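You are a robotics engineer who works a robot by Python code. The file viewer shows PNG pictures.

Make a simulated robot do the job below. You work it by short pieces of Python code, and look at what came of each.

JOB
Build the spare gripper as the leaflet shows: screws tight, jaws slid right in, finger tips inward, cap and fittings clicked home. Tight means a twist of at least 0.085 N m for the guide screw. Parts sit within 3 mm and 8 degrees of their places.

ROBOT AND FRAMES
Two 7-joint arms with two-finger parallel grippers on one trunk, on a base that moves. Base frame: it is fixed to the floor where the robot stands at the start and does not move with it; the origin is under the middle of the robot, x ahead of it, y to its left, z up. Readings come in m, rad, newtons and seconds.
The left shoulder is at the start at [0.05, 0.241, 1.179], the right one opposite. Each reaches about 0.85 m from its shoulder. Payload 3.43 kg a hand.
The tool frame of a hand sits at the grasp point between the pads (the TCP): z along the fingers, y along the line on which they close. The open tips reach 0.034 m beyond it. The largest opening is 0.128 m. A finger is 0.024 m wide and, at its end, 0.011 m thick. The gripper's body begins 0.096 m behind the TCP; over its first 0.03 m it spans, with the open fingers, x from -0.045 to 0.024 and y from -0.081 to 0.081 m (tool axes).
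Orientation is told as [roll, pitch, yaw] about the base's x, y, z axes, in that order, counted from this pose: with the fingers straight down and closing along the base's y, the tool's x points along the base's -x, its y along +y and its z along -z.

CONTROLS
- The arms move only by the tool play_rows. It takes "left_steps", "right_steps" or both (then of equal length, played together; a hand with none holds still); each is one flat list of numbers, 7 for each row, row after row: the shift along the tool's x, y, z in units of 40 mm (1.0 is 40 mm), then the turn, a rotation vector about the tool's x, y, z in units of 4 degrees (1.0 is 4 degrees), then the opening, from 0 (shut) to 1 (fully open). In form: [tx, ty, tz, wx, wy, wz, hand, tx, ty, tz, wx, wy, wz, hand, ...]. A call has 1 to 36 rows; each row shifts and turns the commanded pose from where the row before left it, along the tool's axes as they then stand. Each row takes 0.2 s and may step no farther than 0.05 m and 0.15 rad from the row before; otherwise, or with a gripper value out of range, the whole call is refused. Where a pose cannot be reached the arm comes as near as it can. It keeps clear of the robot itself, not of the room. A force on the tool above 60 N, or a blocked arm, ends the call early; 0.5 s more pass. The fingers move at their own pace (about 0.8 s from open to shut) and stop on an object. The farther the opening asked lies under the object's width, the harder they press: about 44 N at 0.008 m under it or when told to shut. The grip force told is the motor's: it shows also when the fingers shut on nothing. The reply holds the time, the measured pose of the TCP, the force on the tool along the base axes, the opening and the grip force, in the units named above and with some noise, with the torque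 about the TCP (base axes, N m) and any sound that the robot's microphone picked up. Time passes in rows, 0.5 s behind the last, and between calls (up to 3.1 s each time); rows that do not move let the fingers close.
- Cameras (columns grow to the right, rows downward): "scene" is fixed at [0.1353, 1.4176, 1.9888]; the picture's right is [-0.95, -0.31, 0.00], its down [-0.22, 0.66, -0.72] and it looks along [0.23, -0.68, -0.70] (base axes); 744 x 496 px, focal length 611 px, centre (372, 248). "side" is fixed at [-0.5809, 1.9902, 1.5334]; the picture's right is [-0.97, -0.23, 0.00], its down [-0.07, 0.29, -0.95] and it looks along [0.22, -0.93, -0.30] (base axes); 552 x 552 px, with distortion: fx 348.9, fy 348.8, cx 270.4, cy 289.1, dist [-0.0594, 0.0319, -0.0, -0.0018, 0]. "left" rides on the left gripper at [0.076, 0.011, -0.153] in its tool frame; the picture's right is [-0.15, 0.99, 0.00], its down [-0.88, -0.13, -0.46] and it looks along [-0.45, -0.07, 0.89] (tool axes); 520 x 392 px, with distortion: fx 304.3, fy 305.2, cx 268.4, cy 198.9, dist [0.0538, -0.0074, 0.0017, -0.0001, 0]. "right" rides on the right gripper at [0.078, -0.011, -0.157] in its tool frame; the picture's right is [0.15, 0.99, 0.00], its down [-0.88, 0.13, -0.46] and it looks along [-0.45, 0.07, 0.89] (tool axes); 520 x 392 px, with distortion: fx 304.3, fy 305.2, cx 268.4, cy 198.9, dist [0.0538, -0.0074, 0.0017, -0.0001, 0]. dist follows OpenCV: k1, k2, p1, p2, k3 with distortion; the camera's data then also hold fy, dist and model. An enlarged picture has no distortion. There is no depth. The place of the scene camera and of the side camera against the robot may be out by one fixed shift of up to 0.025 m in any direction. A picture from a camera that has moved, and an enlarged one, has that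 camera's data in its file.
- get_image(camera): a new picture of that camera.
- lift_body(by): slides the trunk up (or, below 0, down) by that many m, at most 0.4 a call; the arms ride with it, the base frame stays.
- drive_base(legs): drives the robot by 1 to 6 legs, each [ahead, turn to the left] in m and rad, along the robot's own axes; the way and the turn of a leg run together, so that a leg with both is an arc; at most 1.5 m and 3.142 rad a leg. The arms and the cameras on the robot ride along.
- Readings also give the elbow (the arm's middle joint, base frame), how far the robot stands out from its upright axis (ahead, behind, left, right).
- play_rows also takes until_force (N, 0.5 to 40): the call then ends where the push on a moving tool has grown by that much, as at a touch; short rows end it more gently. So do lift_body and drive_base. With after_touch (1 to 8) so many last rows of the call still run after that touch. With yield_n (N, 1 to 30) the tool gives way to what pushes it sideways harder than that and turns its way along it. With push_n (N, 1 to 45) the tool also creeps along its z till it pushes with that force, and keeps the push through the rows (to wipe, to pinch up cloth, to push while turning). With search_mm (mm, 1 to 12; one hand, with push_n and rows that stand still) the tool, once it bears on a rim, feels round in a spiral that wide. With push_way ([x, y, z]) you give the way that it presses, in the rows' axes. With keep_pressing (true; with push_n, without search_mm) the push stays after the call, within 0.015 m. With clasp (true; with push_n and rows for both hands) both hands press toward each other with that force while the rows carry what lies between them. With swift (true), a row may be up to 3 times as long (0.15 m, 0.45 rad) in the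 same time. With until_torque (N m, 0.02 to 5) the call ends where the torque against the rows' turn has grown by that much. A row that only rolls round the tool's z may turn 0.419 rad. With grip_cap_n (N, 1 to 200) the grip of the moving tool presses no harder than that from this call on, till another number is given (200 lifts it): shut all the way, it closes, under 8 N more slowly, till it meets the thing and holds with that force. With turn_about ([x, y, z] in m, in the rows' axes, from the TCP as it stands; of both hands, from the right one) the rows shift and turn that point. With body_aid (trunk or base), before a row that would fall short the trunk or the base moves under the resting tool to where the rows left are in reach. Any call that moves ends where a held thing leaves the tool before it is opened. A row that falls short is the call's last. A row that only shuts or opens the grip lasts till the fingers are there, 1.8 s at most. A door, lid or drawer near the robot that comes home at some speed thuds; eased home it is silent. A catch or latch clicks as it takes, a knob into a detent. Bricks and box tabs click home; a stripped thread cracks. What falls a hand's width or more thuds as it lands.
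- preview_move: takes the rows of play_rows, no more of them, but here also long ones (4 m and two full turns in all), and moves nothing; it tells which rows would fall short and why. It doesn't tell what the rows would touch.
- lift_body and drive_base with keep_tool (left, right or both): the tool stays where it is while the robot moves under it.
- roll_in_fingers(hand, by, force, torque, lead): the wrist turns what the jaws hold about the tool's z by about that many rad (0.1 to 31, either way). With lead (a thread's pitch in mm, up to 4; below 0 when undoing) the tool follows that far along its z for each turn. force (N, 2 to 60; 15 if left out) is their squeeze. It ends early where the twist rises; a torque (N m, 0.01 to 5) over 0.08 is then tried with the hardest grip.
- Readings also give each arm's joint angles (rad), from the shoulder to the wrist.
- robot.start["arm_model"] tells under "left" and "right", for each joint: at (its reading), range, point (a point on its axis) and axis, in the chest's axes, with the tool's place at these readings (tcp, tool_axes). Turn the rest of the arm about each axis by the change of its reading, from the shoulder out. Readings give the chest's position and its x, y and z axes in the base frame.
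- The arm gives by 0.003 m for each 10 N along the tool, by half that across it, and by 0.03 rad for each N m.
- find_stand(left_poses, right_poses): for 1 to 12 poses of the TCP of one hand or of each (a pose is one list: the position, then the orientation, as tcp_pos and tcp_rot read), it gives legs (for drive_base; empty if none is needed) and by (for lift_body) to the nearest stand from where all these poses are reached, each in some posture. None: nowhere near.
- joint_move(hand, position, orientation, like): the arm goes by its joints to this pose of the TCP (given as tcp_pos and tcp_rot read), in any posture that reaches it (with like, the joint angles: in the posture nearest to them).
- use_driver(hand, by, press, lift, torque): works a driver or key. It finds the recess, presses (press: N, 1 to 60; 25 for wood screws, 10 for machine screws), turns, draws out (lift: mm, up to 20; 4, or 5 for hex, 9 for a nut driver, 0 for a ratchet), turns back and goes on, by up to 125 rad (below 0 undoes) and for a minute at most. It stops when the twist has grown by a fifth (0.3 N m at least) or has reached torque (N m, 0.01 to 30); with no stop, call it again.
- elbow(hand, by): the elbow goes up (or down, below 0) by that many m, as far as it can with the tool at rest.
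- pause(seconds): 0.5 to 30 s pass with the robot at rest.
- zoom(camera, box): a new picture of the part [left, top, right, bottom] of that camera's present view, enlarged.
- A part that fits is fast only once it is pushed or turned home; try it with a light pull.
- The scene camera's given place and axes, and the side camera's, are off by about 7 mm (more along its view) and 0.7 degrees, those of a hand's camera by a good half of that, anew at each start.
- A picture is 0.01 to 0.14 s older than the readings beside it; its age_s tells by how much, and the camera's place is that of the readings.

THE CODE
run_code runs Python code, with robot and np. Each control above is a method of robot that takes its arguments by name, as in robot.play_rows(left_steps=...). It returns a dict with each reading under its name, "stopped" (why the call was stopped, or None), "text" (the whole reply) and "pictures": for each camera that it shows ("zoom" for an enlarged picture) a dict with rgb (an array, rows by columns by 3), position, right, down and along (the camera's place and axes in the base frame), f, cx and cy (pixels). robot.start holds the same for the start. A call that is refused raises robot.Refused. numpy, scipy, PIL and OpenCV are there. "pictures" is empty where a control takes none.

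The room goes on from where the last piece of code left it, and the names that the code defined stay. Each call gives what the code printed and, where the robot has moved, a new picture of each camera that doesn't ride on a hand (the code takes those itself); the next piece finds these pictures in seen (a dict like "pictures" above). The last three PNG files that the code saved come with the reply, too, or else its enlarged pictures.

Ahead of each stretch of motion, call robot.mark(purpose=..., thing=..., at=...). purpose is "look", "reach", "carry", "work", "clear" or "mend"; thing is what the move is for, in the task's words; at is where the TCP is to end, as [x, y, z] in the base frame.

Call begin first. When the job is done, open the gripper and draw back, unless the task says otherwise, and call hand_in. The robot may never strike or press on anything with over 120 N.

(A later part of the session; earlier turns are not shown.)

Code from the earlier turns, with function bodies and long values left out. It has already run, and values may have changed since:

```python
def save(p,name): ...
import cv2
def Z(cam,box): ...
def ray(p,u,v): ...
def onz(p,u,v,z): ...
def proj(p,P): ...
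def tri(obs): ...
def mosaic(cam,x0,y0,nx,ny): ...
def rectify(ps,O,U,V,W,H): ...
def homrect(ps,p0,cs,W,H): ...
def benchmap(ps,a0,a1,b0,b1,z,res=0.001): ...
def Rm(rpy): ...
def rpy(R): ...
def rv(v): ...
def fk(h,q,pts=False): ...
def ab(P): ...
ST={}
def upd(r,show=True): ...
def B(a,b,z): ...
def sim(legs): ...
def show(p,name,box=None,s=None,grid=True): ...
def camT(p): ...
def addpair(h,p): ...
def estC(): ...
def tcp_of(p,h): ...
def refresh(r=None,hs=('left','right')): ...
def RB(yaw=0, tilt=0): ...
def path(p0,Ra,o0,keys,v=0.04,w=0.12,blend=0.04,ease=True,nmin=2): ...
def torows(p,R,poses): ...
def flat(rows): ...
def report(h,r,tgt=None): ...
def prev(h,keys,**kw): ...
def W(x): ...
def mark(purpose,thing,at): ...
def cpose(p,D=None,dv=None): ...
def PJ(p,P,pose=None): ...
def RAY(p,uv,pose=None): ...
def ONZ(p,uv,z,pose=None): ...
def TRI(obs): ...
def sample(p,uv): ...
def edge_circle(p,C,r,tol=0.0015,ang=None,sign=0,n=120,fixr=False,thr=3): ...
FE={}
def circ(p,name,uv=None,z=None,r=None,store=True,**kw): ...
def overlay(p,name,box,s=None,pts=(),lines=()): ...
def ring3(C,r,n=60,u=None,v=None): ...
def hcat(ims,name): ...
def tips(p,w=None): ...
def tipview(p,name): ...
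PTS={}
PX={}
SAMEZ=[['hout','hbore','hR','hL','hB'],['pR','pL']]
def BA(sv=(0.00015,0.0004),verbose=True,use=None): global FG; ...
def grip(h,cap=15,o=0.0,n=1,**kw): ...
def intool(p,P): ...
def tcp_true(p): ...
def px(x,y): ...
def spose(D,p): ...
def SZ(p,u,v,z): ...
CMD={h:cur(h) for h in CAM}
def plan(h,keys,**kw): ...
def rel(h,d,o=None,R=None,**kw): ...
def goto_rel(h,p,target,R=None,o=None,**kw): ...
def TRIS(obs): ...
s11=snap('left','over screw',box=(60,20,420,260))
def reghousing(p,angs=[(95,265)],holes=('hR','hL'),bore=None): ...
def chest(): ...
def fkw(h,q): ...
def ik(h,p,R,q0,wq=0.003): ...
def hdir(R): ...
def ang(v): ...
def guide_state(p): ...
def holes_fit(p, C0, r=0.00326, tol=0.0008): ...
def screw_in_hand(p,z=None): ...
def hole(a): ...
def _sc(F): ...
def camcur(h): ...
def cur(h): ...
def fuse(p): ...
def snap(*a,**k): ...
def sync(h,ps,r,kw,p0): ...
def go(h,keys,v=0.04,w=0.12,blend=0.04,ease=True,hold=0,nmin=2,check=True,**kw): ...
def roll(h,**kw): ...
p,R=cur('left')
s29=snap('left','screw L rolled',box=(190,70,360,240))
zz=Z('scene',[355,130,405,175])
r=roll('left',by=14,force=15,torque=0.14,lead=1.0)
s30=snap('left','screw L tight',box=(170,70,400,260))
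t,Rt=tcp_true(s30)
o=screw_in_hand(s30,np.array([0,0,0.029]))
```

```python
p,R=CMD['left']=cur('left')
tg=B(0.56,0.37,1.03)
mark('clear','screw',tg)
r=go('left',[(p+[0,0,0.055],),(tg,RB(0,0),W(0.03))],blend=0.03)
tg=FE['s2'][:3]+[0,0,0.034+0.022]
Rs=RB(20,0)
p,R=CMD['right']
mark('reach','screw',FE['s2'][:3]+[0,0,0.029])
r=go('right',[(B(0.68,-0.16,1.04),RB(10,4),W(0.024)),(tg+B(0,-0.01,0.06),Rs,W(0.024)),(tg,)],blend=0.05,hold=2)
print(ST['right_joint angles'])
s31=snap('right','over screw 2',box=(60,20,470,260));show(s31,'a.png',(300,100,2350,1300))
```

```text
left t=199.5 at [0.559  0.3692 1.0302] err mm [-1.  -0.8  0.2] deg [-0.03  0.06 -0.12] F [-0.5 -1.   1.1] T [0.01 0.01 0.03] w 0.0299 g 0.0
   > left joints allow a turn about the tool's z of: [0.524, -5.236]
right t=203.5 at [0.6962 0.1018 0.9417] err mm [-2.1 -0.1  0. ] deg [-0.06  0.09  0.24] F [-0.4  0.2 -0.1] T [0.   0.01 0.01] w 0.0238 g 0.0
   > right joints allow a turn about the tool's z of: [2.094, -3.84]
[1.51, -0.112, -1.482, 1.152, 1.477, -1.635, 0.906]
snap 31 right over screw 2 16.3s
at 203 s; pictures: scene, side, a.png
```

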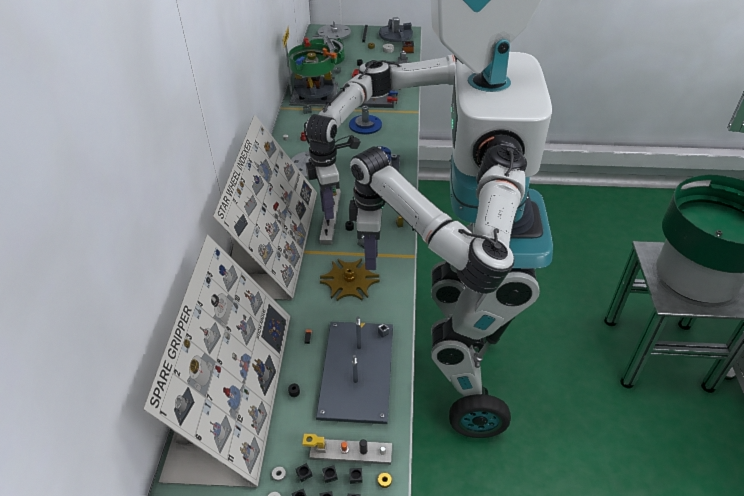

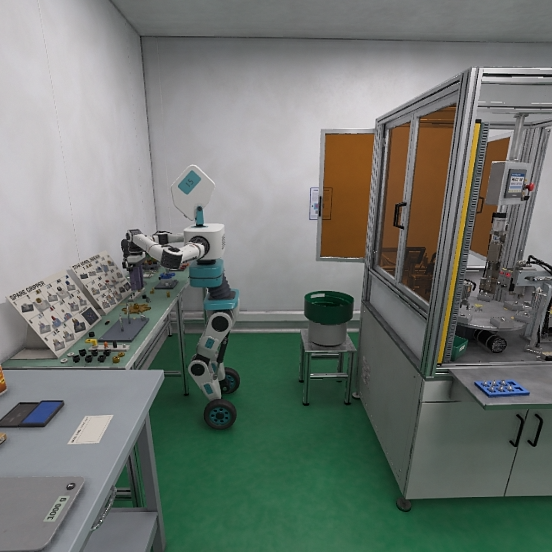

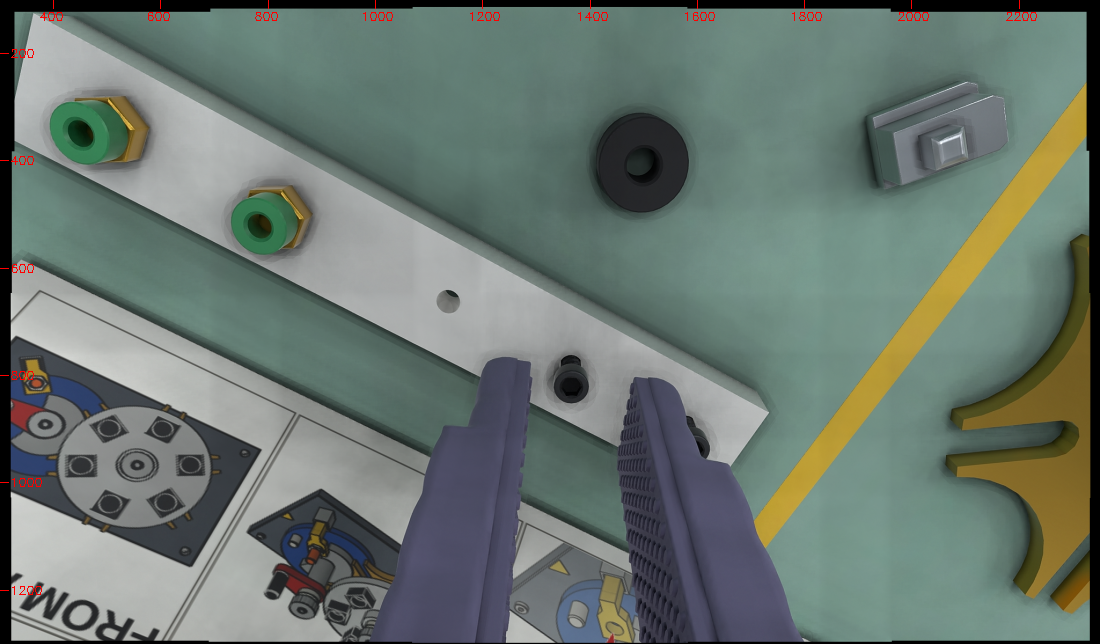

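```python
circ(s31,'s2',tol=0.002,ang=[(-75,115)],sign=1)
k=1800/1100
for nm,uv in (('f1',(302,477)),('f2',(465,456))): circ(s11,nm,(300+uv[0]*k,100+uv[1]*k),0.890,0.0068,tol=0.0012,ang=[(-110,50)])
k=2050/1100
for nm,uv in (('f1',(80,133)),('f2',(259,225))): circ(s31,nm,(300+uv[0]*k,100+uv[1]*k),0.890,0.0068,tol=0.0012,ang=[(-150,10)])
SAMEZ.append(['f1','f2'])
BA(sv=(0.00045,0.0006),verbose=False)
for n in ('s2','s3','f1','f2'): print(n,ab(FE[n][:3]),FE[n][3])
print(intool(s31,FE['s2'][:3]))
tg=FE['s2'][:3]+[0,0,0.034-0.0052]
r=goto_rel('right',s31,tg,v=0.012,hold=1)
r=grip('right',20)
s32=snap('right','screw gripped',box=(225,125,329,203));show(s32,'a.png',(1200,700,1550,980))
t,Rt=tcp_true(s32);oh=screw_in_hand(s32,np.array([0,0,0.0288]))
```

```text
s2        s31 [0.6977 0.1016 0.8857] r 4.80 rms 0.02 n 64
f1        s11 [ 0.6968 -0.0314  0.89  ] r 6.87 rms 0.02 n 54
f2        s11 [0.6969 0.0129 0.89  ] r 6.86 rms 0.02 n 54
f1        s31 [ 0.6967 -0.031   0.89  ] r 6.81 rms 0.02 n 54
f2        s31 [0.6967 0.013  0.89  ] r 6.83 rms 0.02 n 50
cost 67.9 FG [ 0.71 11.75 33.83] tips rms 0.71
left [ -2.63  -0.48 -12.99   5.51  -1.61  -7.46] sd [0.25 0.37 0.41 1.4  1.06 0.7 ]
right [-2.68 -0.54  1.47 -1.05 -2.69 -0.5 ] sd [0.21 0.29 0.4  0.98 0.94 0.66]
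s2 [0.6983 0.1019 0.8852] 0.0048228554470609785
s3 [0.6984 0.1418 0.8852] 0.00484101649595476
f1 [ 0.6992 -0.0343  0.8833] 0.007031118218239027
f2 [0.6992 0.0113 0.8833] 0.007053515076908974
[-0.00191 -0.00056  0.05726]
right t=204.7 at [0.6993 0.1026 0.9141] err mm [-0.6  0.7  0.9] deg [-0.05 -0.1   0.05] F [-0.  -0.4 -0.4] T [-0.02  0.   -0.01] w 0.0238 g 0.2
   > right joints allow a turn about the tool's z of: [2.094, -3.84]
right t=206.1 at [0.6993 0.1026 0.914 ] F [-0.1  0.3  0.2] T [-0.    0.02  0.01] w 0.0088 g 27.0
   > right joints allow a turn about the tool's z of: [2.094, -3.84]
snap 32 right screw gripped 1.5s
head in tool [ 0.00083 -0.00006  0.0288 ] 0.03 30
at 206 s; pictures: scene, side, a.png
```

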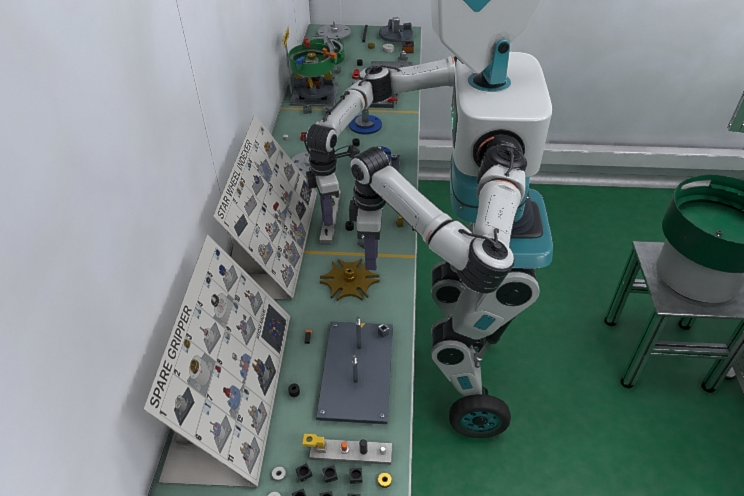

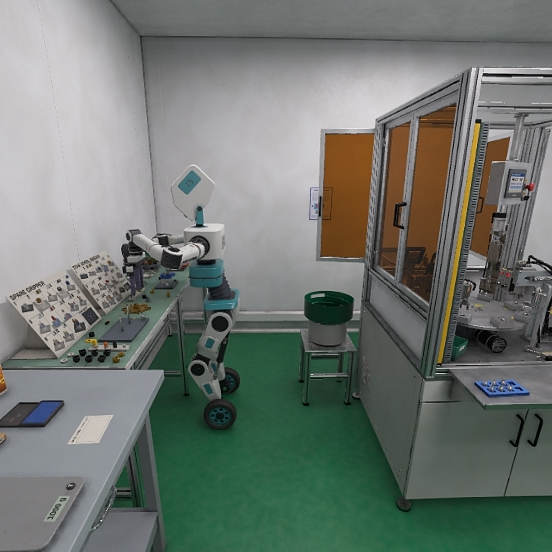

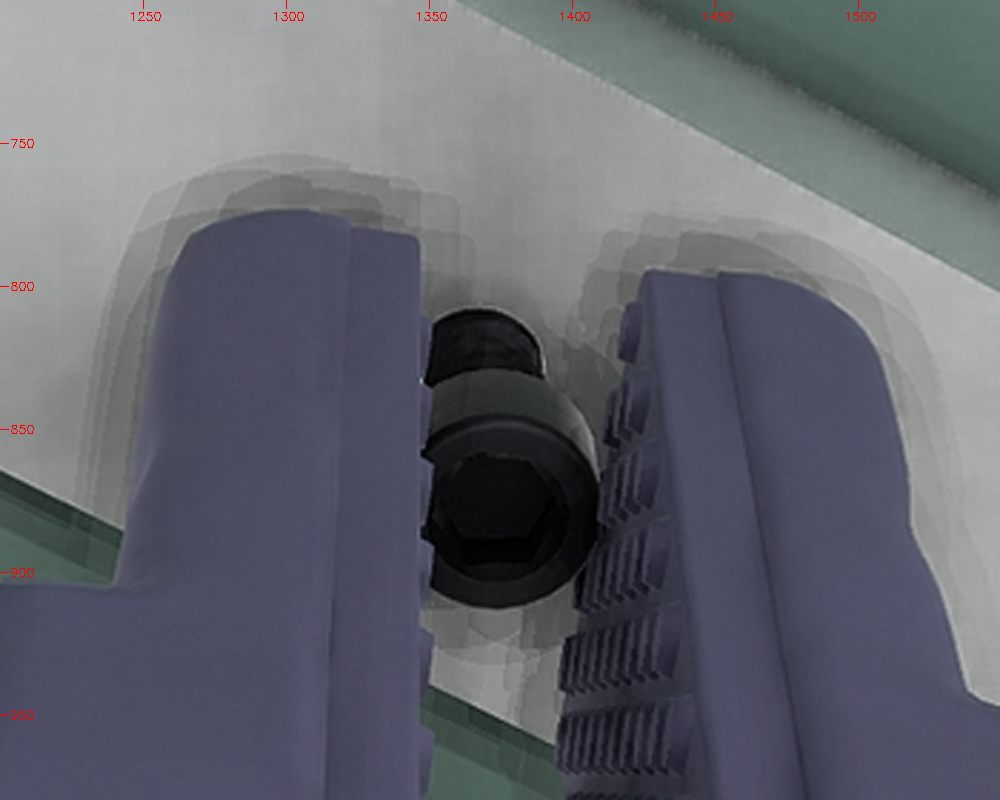

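```python
Rn=RB(60,0)
tg=FE['GR'][:3]+[0,0,0.005+0.036]-Rn@oh
p,R=CMD['right']
mark('carry','screw',tg-[0,0,0.03])
r=go('right',[(p+[0,0,0.03],),(p+B(-0.005,-0.01,0.085),),(tg+B(0.01,0.03,0.035),Rn),(tg,)],blend=0.025,v=0.035,hold=3)
print(ST['right_joint angles'])
s33=snap('right','screw over hole R',box=(170,60,400,260));show(s33,'a.png',(850,300,2000,1300))
zz=Z('scene',[355,130,405,175]);save(zz,'b.png')
show(s33,'c.png',(1300,740,1450,930))
```

```text
right t=210.0 at [ 0.5575 -0.1923  0.9967] err mm [-1.9 -1.2  1.7] deg [-0.17 -0.12 -0.01] F [-0.1  0.1 -0.4] T [ 0.01  0.06 -0.01] w 0.0088 g 26.5
   > right joints allow a turn about the tool's z of: [2.618, -3.316]
[1.522, 0.965, -1.318, 2.309, 1.691, -1.749, 0.305]
snap 33 right screw over hole R 8.5s
at 210 s; pictures: scene, side, a.png, b.png, c.png
```

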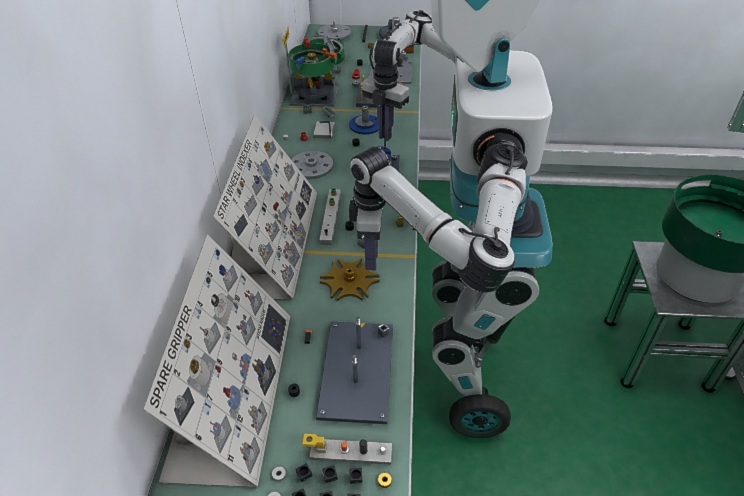

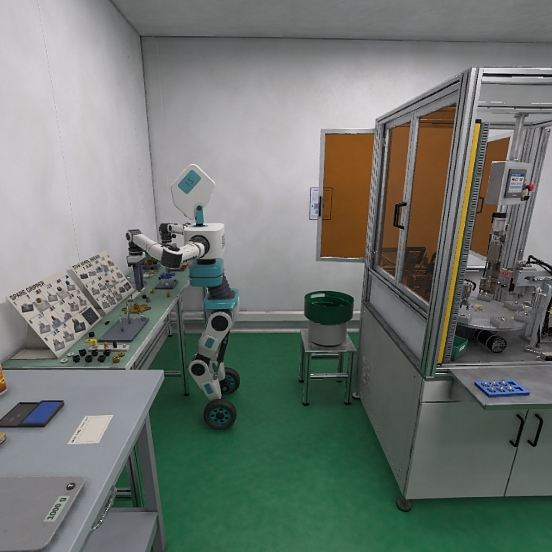

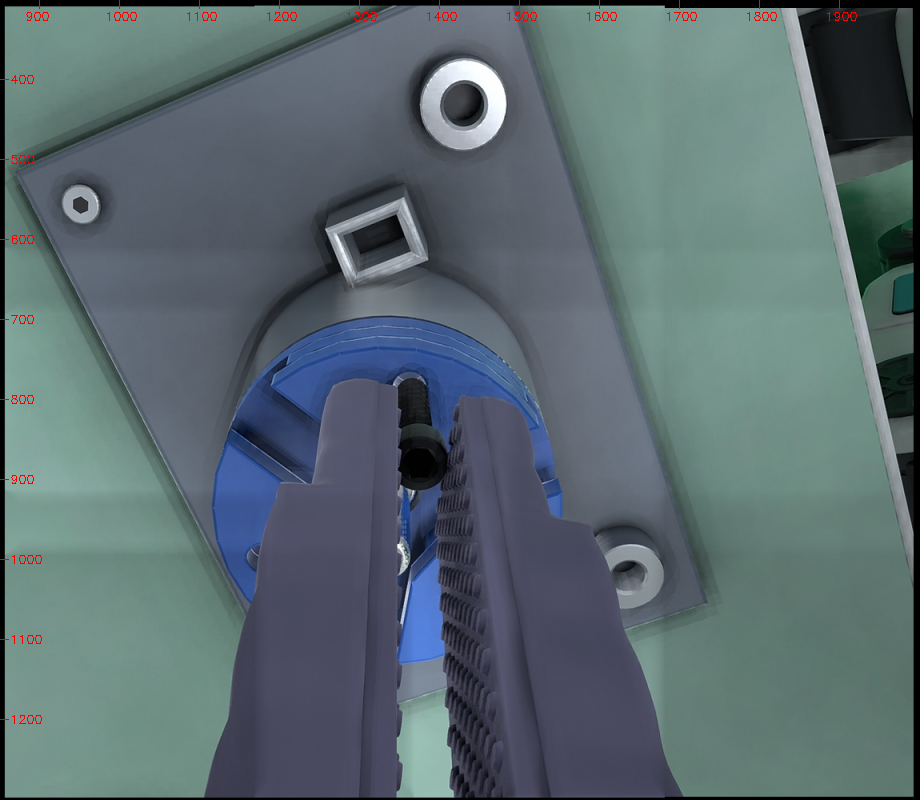

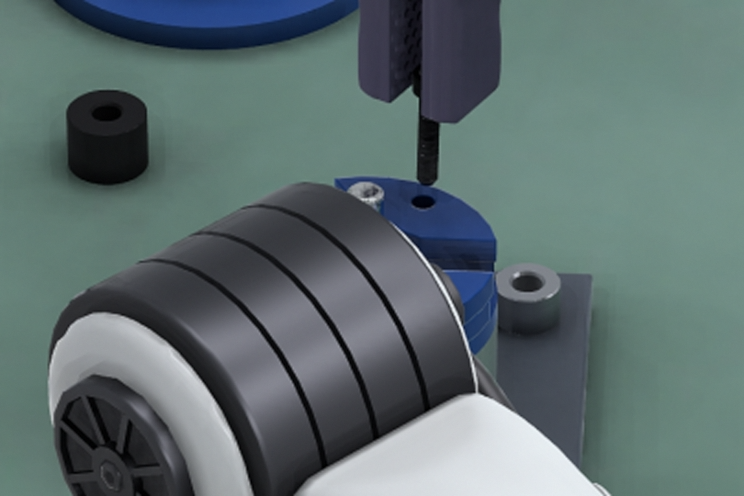

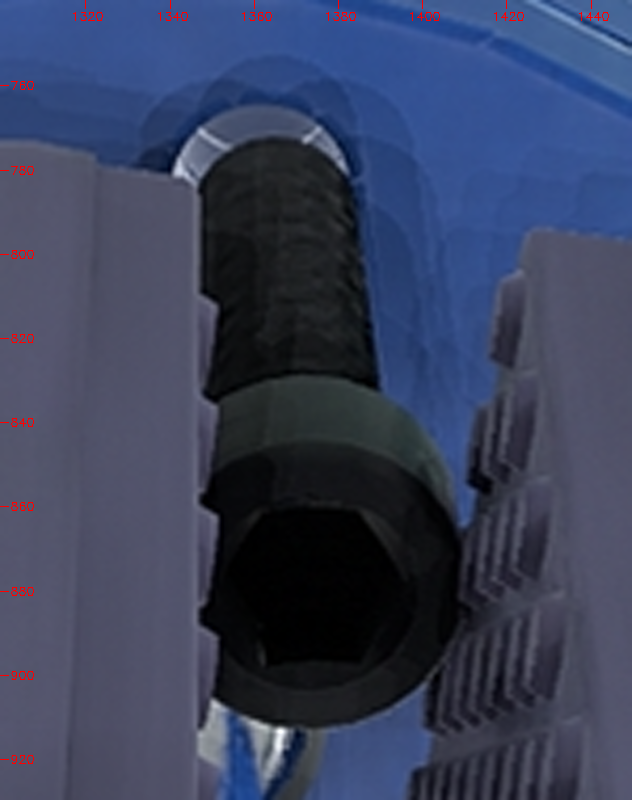

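```python
def boltpt(p,name,rad=16):
    q=PJ(p,PX[name])
    for it in range(3):
        u,v=int(round(q[0])),int(round(q[1]));r_=rad if it==0 else rad
        if u<r_+50 or v<r_+30 or u>2550-r_ or v>p['rgb'].shape[0]-r_-20: return None
        g=p['rgb'][v-r_:v+r_+1,u-r_:u+r_+1].astype(float).mean(-1)
        if g.min()==0: return None
        yy,xx=np.mgrid[-r_:r_+1,-r_:r_+1];m=xx**2+yy**2<=r_*r_
        thr=(np.percentile(g[m],8)+np.percentile(g[m],85))/2
        n,lab,st,cen=cv2.connectedComponentsWithStats(((g<thr)&m).astype(np.uint8))
        if n<2: return None
        j=1+np.argmax(st[1:,4]);q=np.array([u-r_+cen[j][0],v-r_+cen[j][1]])
    print(name,'s%d'%p['id'],q.round(1),'pred',PJ(p,PX[name]).round(1),'area',st[j,4]);return q
def regbolts(p,names=('boltL','boltR')):
    for n in names:
        q=boltpt(p,n)
        if q is not None:
            PTS[n]=[o for o in PTS[n] if o[0]!=p['id']]+[(p['id'],q[0],q[1])]
def fitBA(): BA(sv=(0.00045,0.0006),verbose=False)
regbolts(s33,('boltR',));regbolts(s30,('boltL',))
fitBA()
def tip_vs_hole(p,hn,oh):
    t,Rt=tcp_true(p);y=ang(-Rt[:,0])
    eh=edge_circle(p,FE[hn][:3],0.00325,tol=0.0008,ang=[(y+180-60,y+180+60)],fixr=True,sign=-1)
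    T=t+Rt@(oh+[0,0,0.035])
    et=edge_circle(p,T,0.0028,tol=0.001,ang=[(y+180-60,y+180+70)],fixr=True,sign=1)
    print('hole',ab(eh['C']),ab(eh['C']-FE[hn][:3]),round(eh['rms'],2),'tip',ab(et['C']),round(et['rms'],2),'tip in tool',intool(p,et['C']))
    q=PJ(p,eh['C']);overlay(p,'a.png',(q[0]-60,q[1]-50,q[0]+60,q[1]+70),lines=[ring3(eh['C'],0.00325),ring3(et['C'],0.0028)])
    d=eh['C']-et['C'];print('hole-tip',ab(d));return d
d=tip_vs_hole(s33,'GR',oh)
print(SZ(zz,428,181,0.932),SZ(zz,423,201.5,0.925))
```

```text
boltR s33 [950.1 555.8] pred [950.4 556.2] area 309
boltL s30 [1800.   808.4] pred [1796.9  811.4] area 291
cost 69.7 FG [ 0.69 11.74 33.83] tips rms 0.71
left [ -2.49  -0.36 -12.99   5.63  -1.85  -7.36] sd [0.25 0.36 0.41 1.39 1.05 0.7 ]
right [-2.71 -0.57  1.48 -1.05 -2.67 -0.44] sd [0.21 0.29 0.4  0.98 0.93 0.65]
hole [ 0.5591 -0.1918  0.9251] [ 0. -0.  0.] 0.02 tip [ 0.558  -0.1933  0.9329] 0.04 tip in tool [ 0.00064 -0.00082  0.0638 ]
hole-tip [ 0.0011  0.0016 -0.0078]
[ 0.558  -0.1908  0.932 ] [ 0.5593 -0.1911  0.925 ]
at 210 s; pictures: a.png
```

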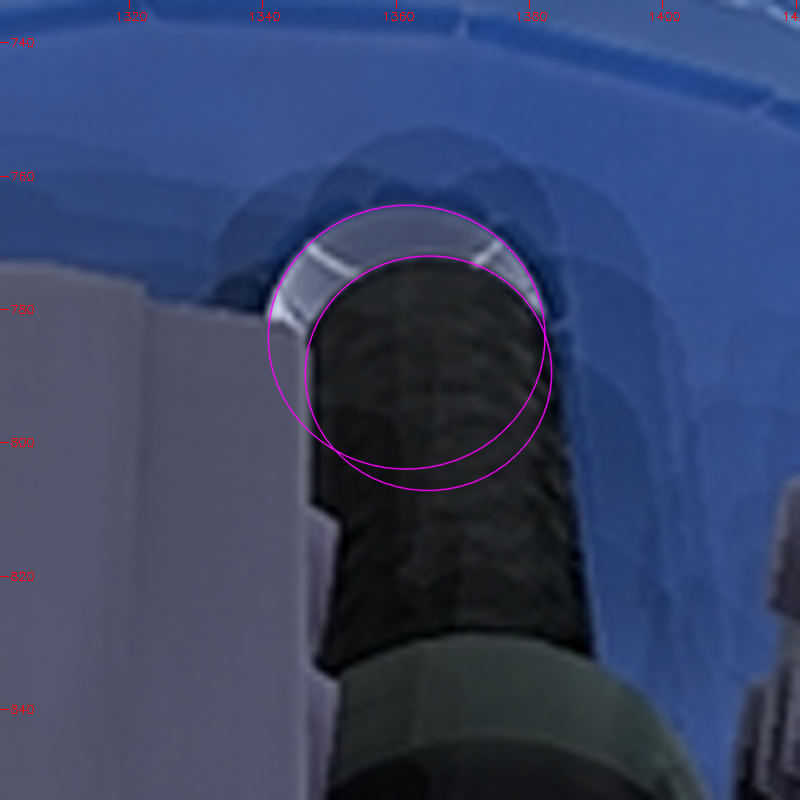

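```python
p,R=CMD['right'];dd=B(0.001,0.00135,0)
mark('carry','screw',p+[0,0,-0.031])
r=go('right',[(p+dd+[0,0,-0.002],),(p+dd+[0,0,-0.034],)],v=0.003,blend=0.0005,until_force=3)
s34=snap('right','screw in R',box=(170,60,400,260));show(s34,'a.png',(850,300,2000,1300))
```

```text
right t=213.3 at [ 0.5595 -0.1921  0.9637] err mm [-0.6 -2.2  2.5] deg [-0.26 -0.09 -0.18] F [-1.1 -2.9  0.3] T [-0.07  0.01 -0.01] w 0.0088 g 26.3
   > right joints allow a turn about the tool's z of: [2.618, -3.316]
   > stopped in row 14 (right hand): the force on the tool changed by as much as was asked; the commanded pose now lies on the row's line, as far along as the tool got
   STOPPED stopped in row 14 (right hand): the force on the tool changed by as much as was asked; the commanded pose now lies on the row's line, as far along as the tool got
snap 34 right screw in R 7.6s
at 213 s; pictures: scene, side, a.png
```

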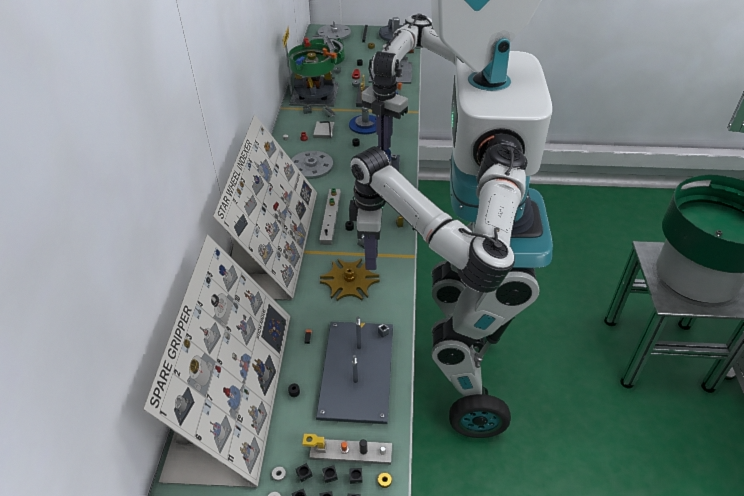

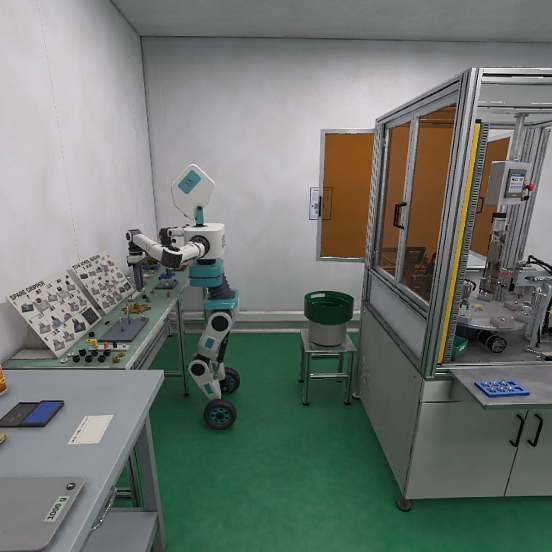

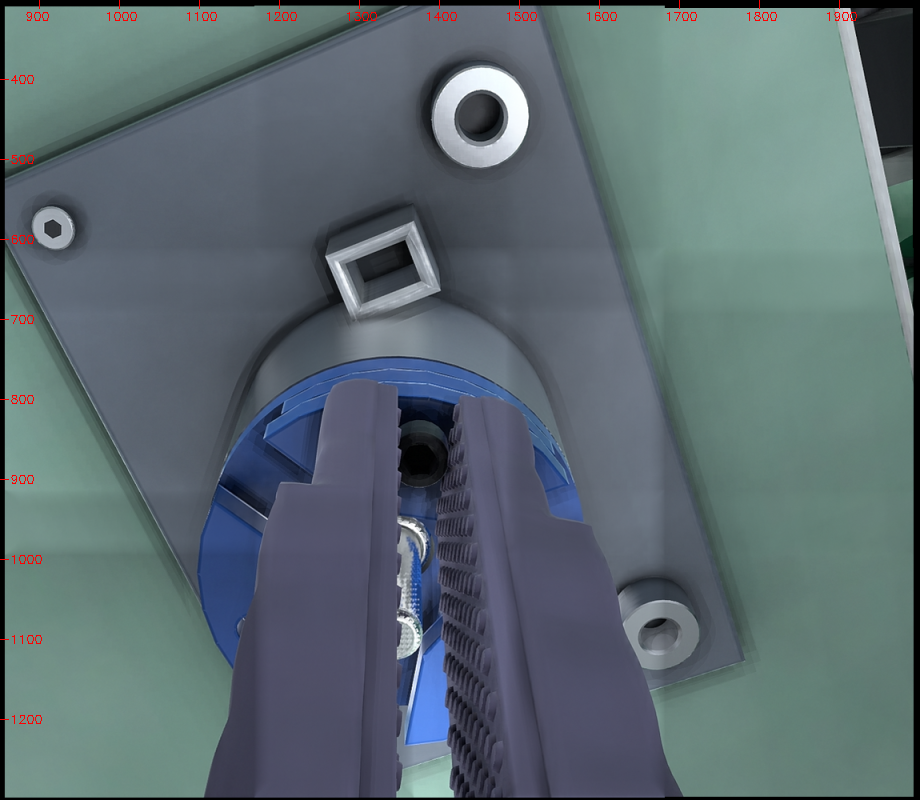

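```python
regbolts(s34,('boltR',));fitBA()
t,Rt=tcp_true(s34);o=screw_in_hand(s34,oh);print(ab(t),ab(t+Rt@o),ab(FE['hR'][:3]))
mark('work','screw',t+[0,0,-0.0045])
r=roll('right',by=31,force=15,torque=0.14,lead=1.0)
if not r['stopped']:
    s35=snap('right','screw R rolled',box=(225,125,329,203));show(s35,'a.png',(1150,650,1620,1000));screw_in_hand(s35,oh)
```

```text
boltR s34 [915.8 585.7] pred [914.3 592.8] area 379
cost 72.1 FG [ 0.69 11.74 33.79] tips rms 0.71
left [ -2.44  -0.27 -13.03   5.84  -2.01  -7.37] sd [0.25 0.36 0.41 1.38 1.05 0.7 ]
right [-2.74 -0.55  1.44 -1.06 -2.76 -0.47] sd [0.21 0.29 0.4  0.98 0.93 0.65]
head in tool [ 0.00155 -0.00013  0.0288 ] 0.03 31
[ 0.56   -0.1915  0.964 ] [ 0.5594 -0.193   0.9352] [ 0.5594 -0.1923  0.9052]
right t=278.4 at [ 0.56   -0.1917  0.9604] F [0.5 0.9 0.1] T [ 0.01 -0.    0.  ] w 0.0171 g 0.0
   > fingers rolled: 21.118
   > strokes: 8
yaw -71.49073268725114
snap 35 right screw R rolled 2.0s
head in tool [-0.00025 -0.00022  0.02881] 0.04 37
at 278 s; pictures: scene, side, a.png
```

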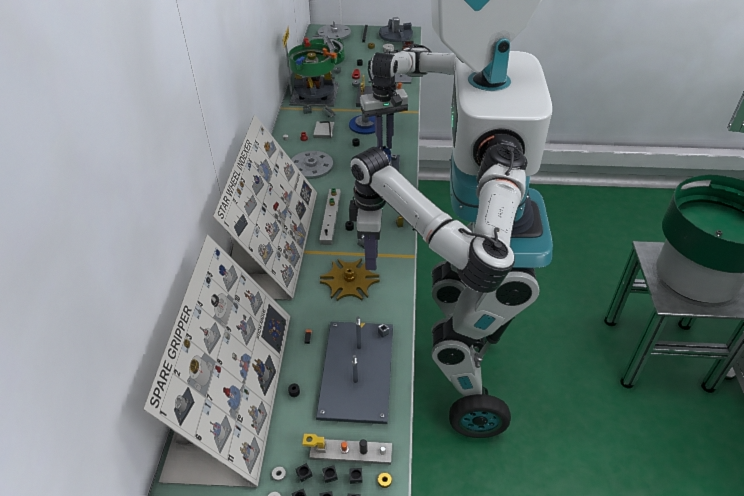

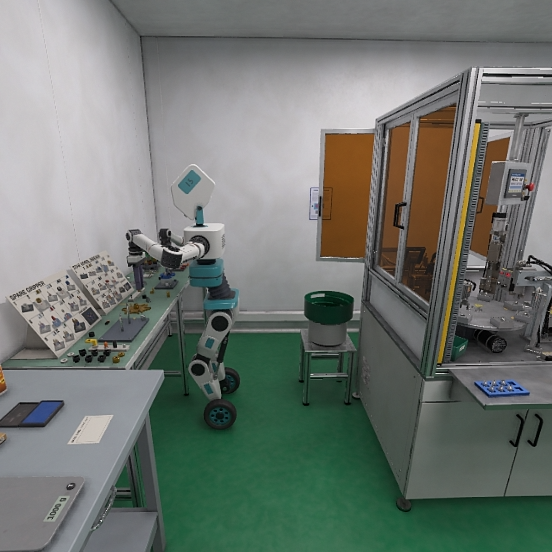

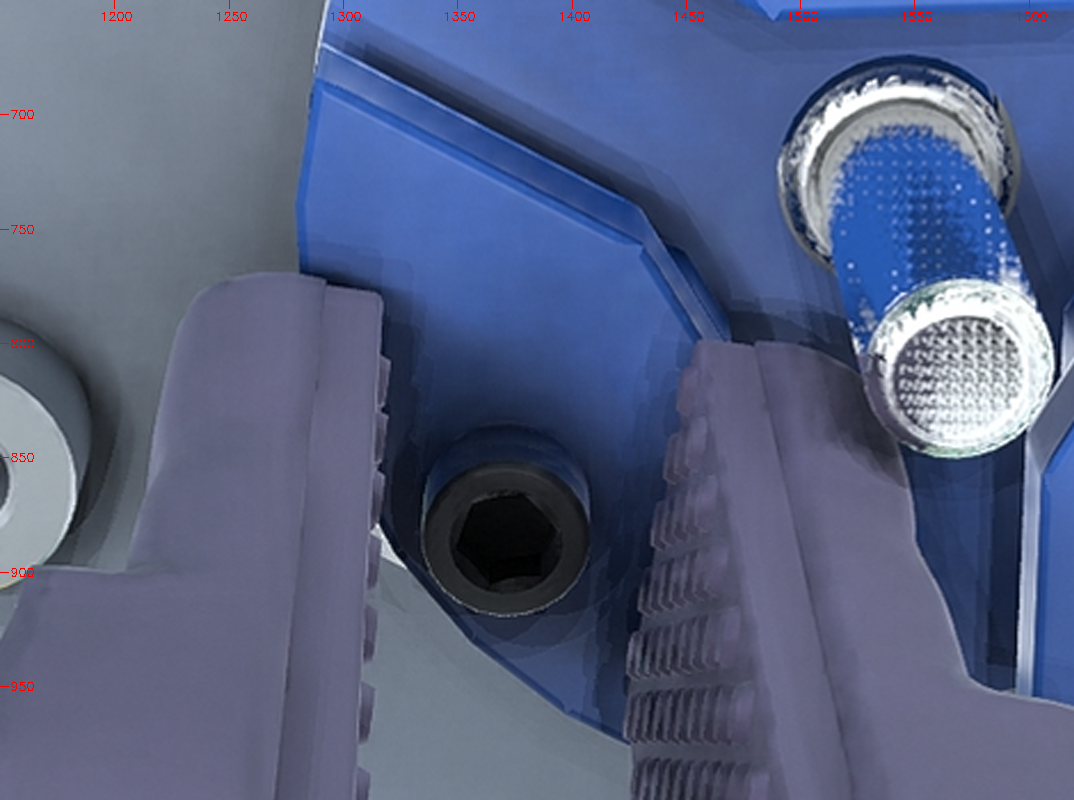

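```python
r=roll('right',by=14,force=15,torque=0.14,lead=1.0)
s36=snap('right','screw R tight',box=(170,60,400,260));show(s36,'a.png',(850,300,2000,1300))
t,Rt=tcp_true(s36);o=screw_in_hand(s36,np.array([0,0,0.0288]));print(ab(t+Rt@o))
```

```text
right t=327.3 at [ 0.5596 -0.1927  0.961 ] F [ 0.7  0.2 -0.8] T [-0.01  0.02 -0.01] w 0.0164 g 0.1
   > fingers rolled: 6.336
   > strokes: 6
   > stopped: the twist at the wrist rose to the torque asked for
   STOPPED the twist at the wrist rose to the torque asked for
yaw 93.61261696090865
snap 36 right screw R tight 13.0s
head in tool [ 0.00027 -0.00018  0.0288 ] 0.02 37
[ 0.5596 -0.1933  0.9322]
at 327 s; pictures: scene, side, a.png
```

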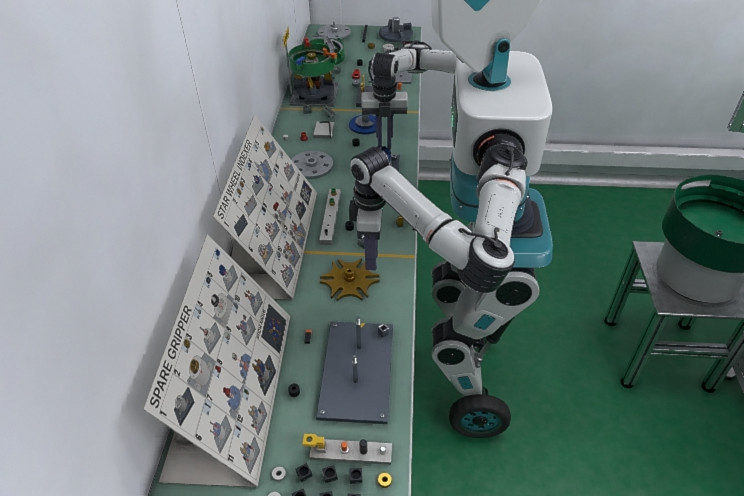

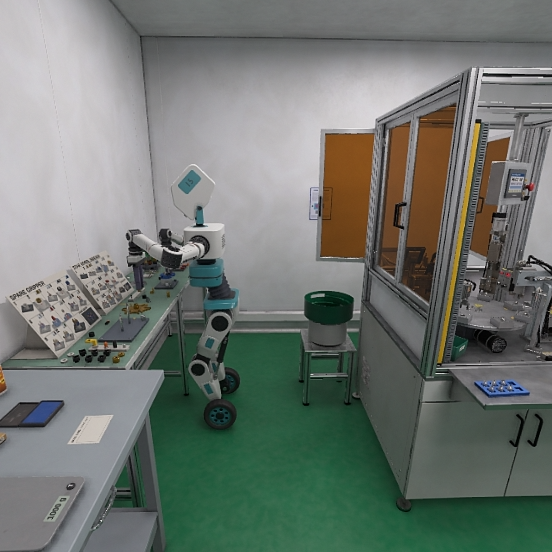

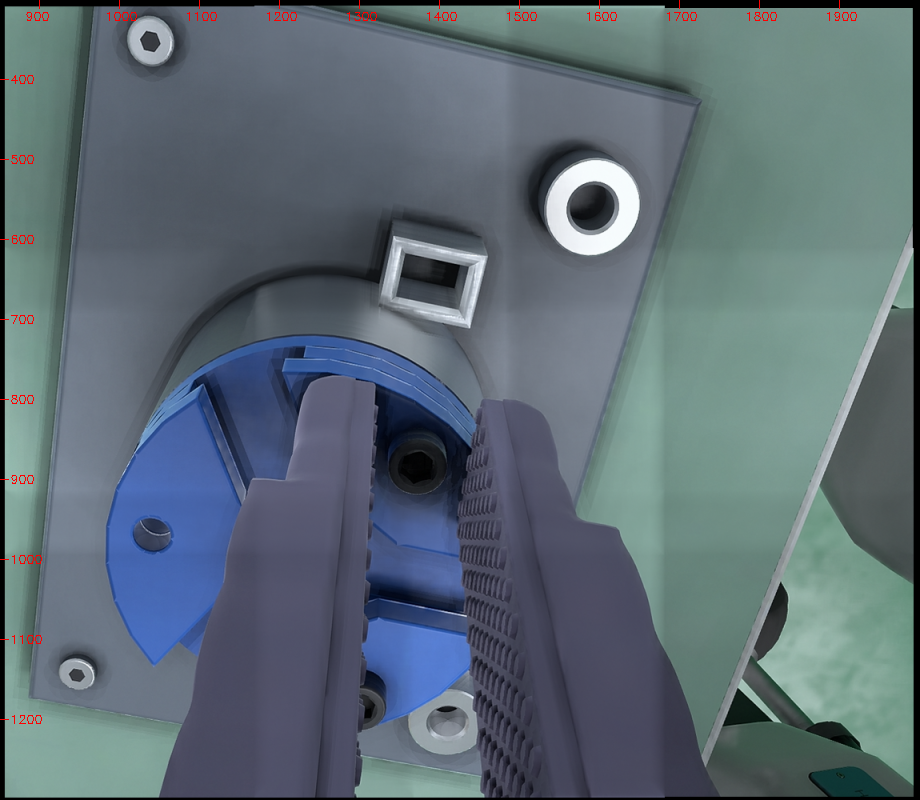

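```python
regbolts(s36);fitBA()
def head_z(p,hn):
    t,Rt=tcp_true(p);o=screw_in_hand(p,np.array([0,0,0.0288]));uv=PJ(p,t+Rt@o);zs=np.arange(0.926,0.94,0.0001)
    e=[np.linalg.norm((ONZ(p,uv,z)-FE[hn][:3])[:2]) for z in zs];print('head z',zs[np.argmin(e)].round(4),'miss',round(min(e)*1000,2),'guide top',FE['GR'][2].round(4))
head_z(s36,'hR');head_z(s30,'hL')
circ(s36,'GB',tol=0.0008,store=False,sign=-1);print(ab(FE['hB'][:3]))
p,R=CMD['right']=cur('right')
tg=FE['s3'][:3]+[0,0,0.034+0.022];Rs=RB(30,0)
keys=[(p+[0,0,0.055],),(tg+B(-0.01,-0.02,0.06),Rs,W(0.024)),(tg,)]
prev('right',keys+[(tg-[0,0,0.028],)],blend=0.035)
```

```text
boltL s36 [ 945.7 1143.5] pred [ 945.3 1145.9] area 233
boltR s36 [1037.4  351.4] pred [1034.9  351.6] area 472
cost 73.7 FG [ 0.68 11.74 33.77] tips rms 0.72
left [ -2.37  -0.17 -13.07   5.96  -2.08  -7.28] sd [0.25 0.36 0.41 1.38 1.05 0.69]
right [-2.78 -0.55  1.41 -1.16 -2.77 -0.54] sd [0.2  0.29 0.4  0.96 0.9  0.65]
head in tool [ 0.00025 -0.00022  0.0288 ] 0.02 37
head z 0.9304 miss 0.05 guide top 0.9252
head in tool [0.00168 0.00003 0.0288 ] 0.02 37
head z 0.9306 miss 0.2 guide top 0.9252
GB        s36 [ 0.6015 -0.1684  0.9252] r 3.25 rms 0.04 n 89
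[ 0.6015 -0.1681  0.9052]
18 rows: every row is in reach
at 327 s; pictures: scene, side
```

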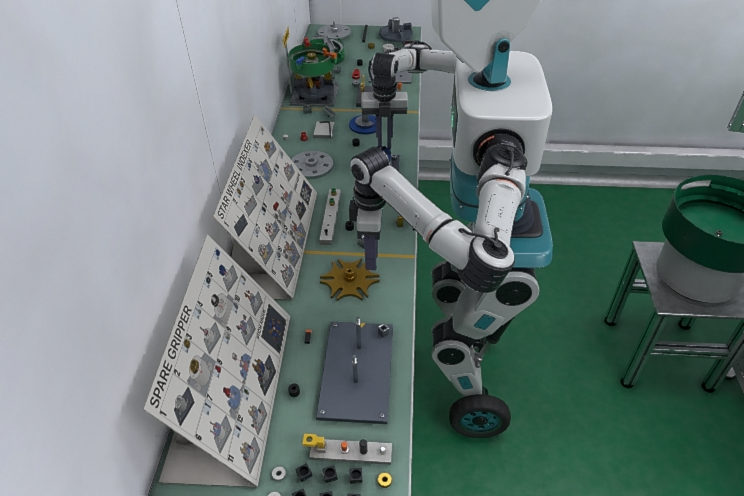

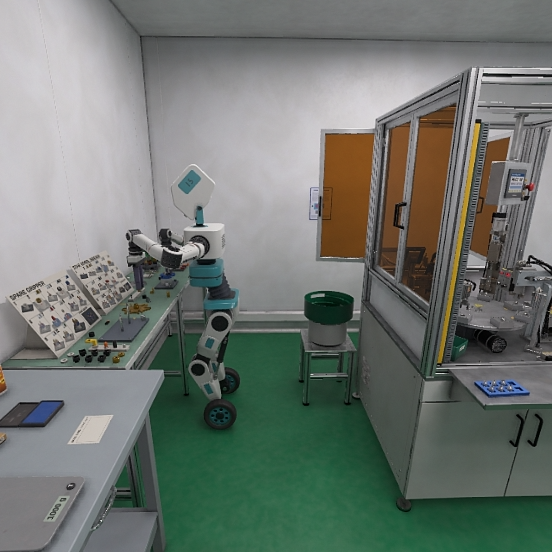

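```python
mark('reach','screw',FE['s3'][:3]+[0,0,0.029])
r=go('right',keys,blend=0.035,hold=2)
s37=snap('right','over screw 3',box=(150,40,470,240))
circ(s37,'s3',tol=0.0025,ang=[(-65,125)],sign=1);fitBA();print(intool(s37,FE['s3'][:3]))
overlay(s37,'a.png',(750,200,2350,1200))
tg=FE['s3'][:3]+[0,0,0.034-0.0052]
```

```text
right t=331.4 at [0.6963 0.1432 0.9412] err mm [-2.2  1.3  0.1] deg [ 0.13 -0.13  0.13] F [ 0.1  0.5 -0.8] T [ 0.02 -0.03  0.02] w 0.0242 g 0.0
   > right joints allow a turn about the tool's z of: [2.269, -3.665]
snap 37 right over screw 3 16.1s
s3        s37 [0.6981 0.1409 0.8851] r 4.82 rms 0.02 n 64
cost 76.1 FG [ 0.67 11.74 33.74] tips rms 0.74
left [ -2.33  -0.12 -13.04   6.04  -2.16  -7.37] sd [0.25 0.36 0.41 1.37 1.05 0.68]
right [-2.81 -0.53  1.41 -1.21 -2.71 -0.59] sd [0.2  0.29 0.4  0.96 0.9  0.65]
[-0.00039 -0.00286  0.05645]
at 331 s; pictures: scene, side, a.png
```

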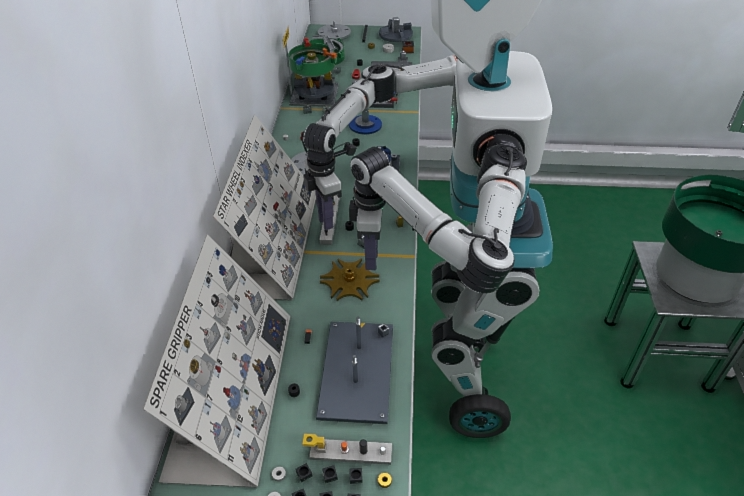

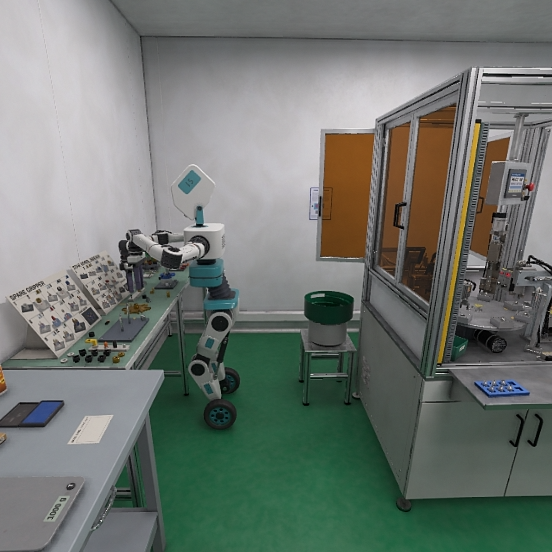

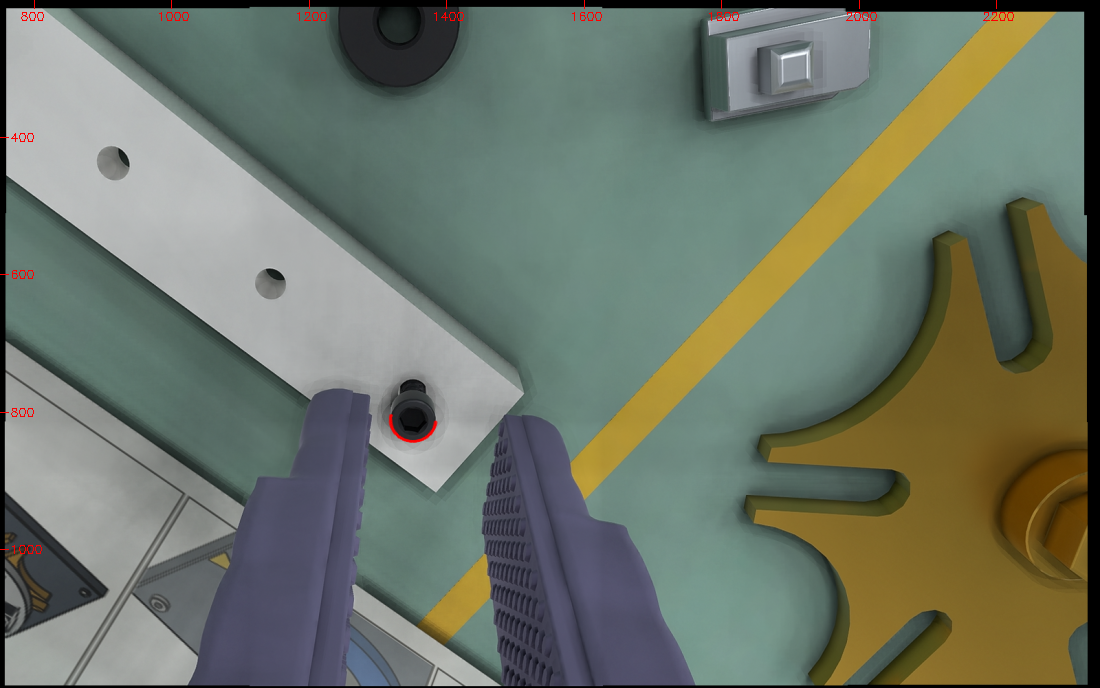

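```python
r=goto_rel('right',s37,tg,v=0.012,hold=1)
r=grip('right',20)
s38=snap('right','screw gripped',box=(225,125,329,203));show(s38,'c.png',(1200,700,1550,980))
oh=screw_in_hand(s38,np.array([0,0,0.0288]))
assert 0.007<ST['right_gripper_width']<0.011 and np.abs(oh[:2]).max()<0.002
Rn=RB(40,0)
tg=FE['GB'][:3]+[0,0,0.004+0.036]-Rn@oh
p,R=CMD['right']
mark('carry','screw',tg-[0,0,0.03])
r=go('right',[(p+[0,0,0.03],),(p+B(-0.005,-0.01,0.085),),(tg+B(0.01,0.03,0.03),Rn),(tg,)],blend=0.025,v=0.035,hold=3)
s39=snap('right','screw over hole B',box=(170,60,400,260));show(s39,'b.png',(850,300,2000,1300))
regbolts(s39);fitBA()
d=tip_vs_hole(s39,'GB',oh)
zz=Z('scene',[355,130,405,175])
```

```text
right t=332.6 at [0.699  0.141  0.9137] err mm [-1.3  1.   0.3] deg [0.28 0.01 0.18] F [-0.1 -0.7 -0.5] T [ 0.   -0.02  0.03] w 0.0242 g 0.0
   > right joints allow a turn about the tool's z of: [2.269, -3.665]
right t=334.0 at [0.6991 0.1409 0.9137] F [-0.7  0.5 -0.3] T [ 0.02  0.01 -0.02] w 0.0090 g 26.9
   > right joints allow a turn about the tool's z of: [2.269, -3.665]
snap 38 right screw gripped 2.2s
head in tool [ 0.00008 -0.00002  0.0288 ] 0.03 30
right t=337.5 at [ 0.6007 -0.1673  0.9937] err mm [-0.7  0.9 -0.3] deg [ 0.03 -0.07  0.03] F [-0.1 -0.3  0. ] T [ 0.02  0.01 -0.01] w 0.0090 g 26.7
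   > right joints allow a turn about the tool's z of: [2.443, -3.491]
snap 39 right screw over hole B 14.1s
boltL s39 [1485.9 1002.2] pred [1516.3  993.5] area 132
boltR s39 [1005.9  442.8] pred [1003.1  444.8] area 344
cost 148.7 FG [ 0.67 11.73 33.71] tips rms 0.75
left [ -2.36  -0.07 -13.09   6.01  -2.1   -7.17] sd [0.25 0.36 0.42 1.37 1.05 0.68]
right [-2.91 -0.43  1.41 -0.93 -2.42 -0.71] sd [0.2  0.29 0.4  0.95 0.9  0.65]
hole [ 0.6008 -0.1682  0.9252] [-0.0006 -0.      0.    ] 0.02 tip [ 0.6001 -0.1668  0.9298] 0.05 tip in tool [0.00003 0.00063 0.0638 ]
hole-tip [ 0.0007 -0.0015 -0.0045]
at 338 s; pictures: scene, side, c.png, b.png, a.png
```

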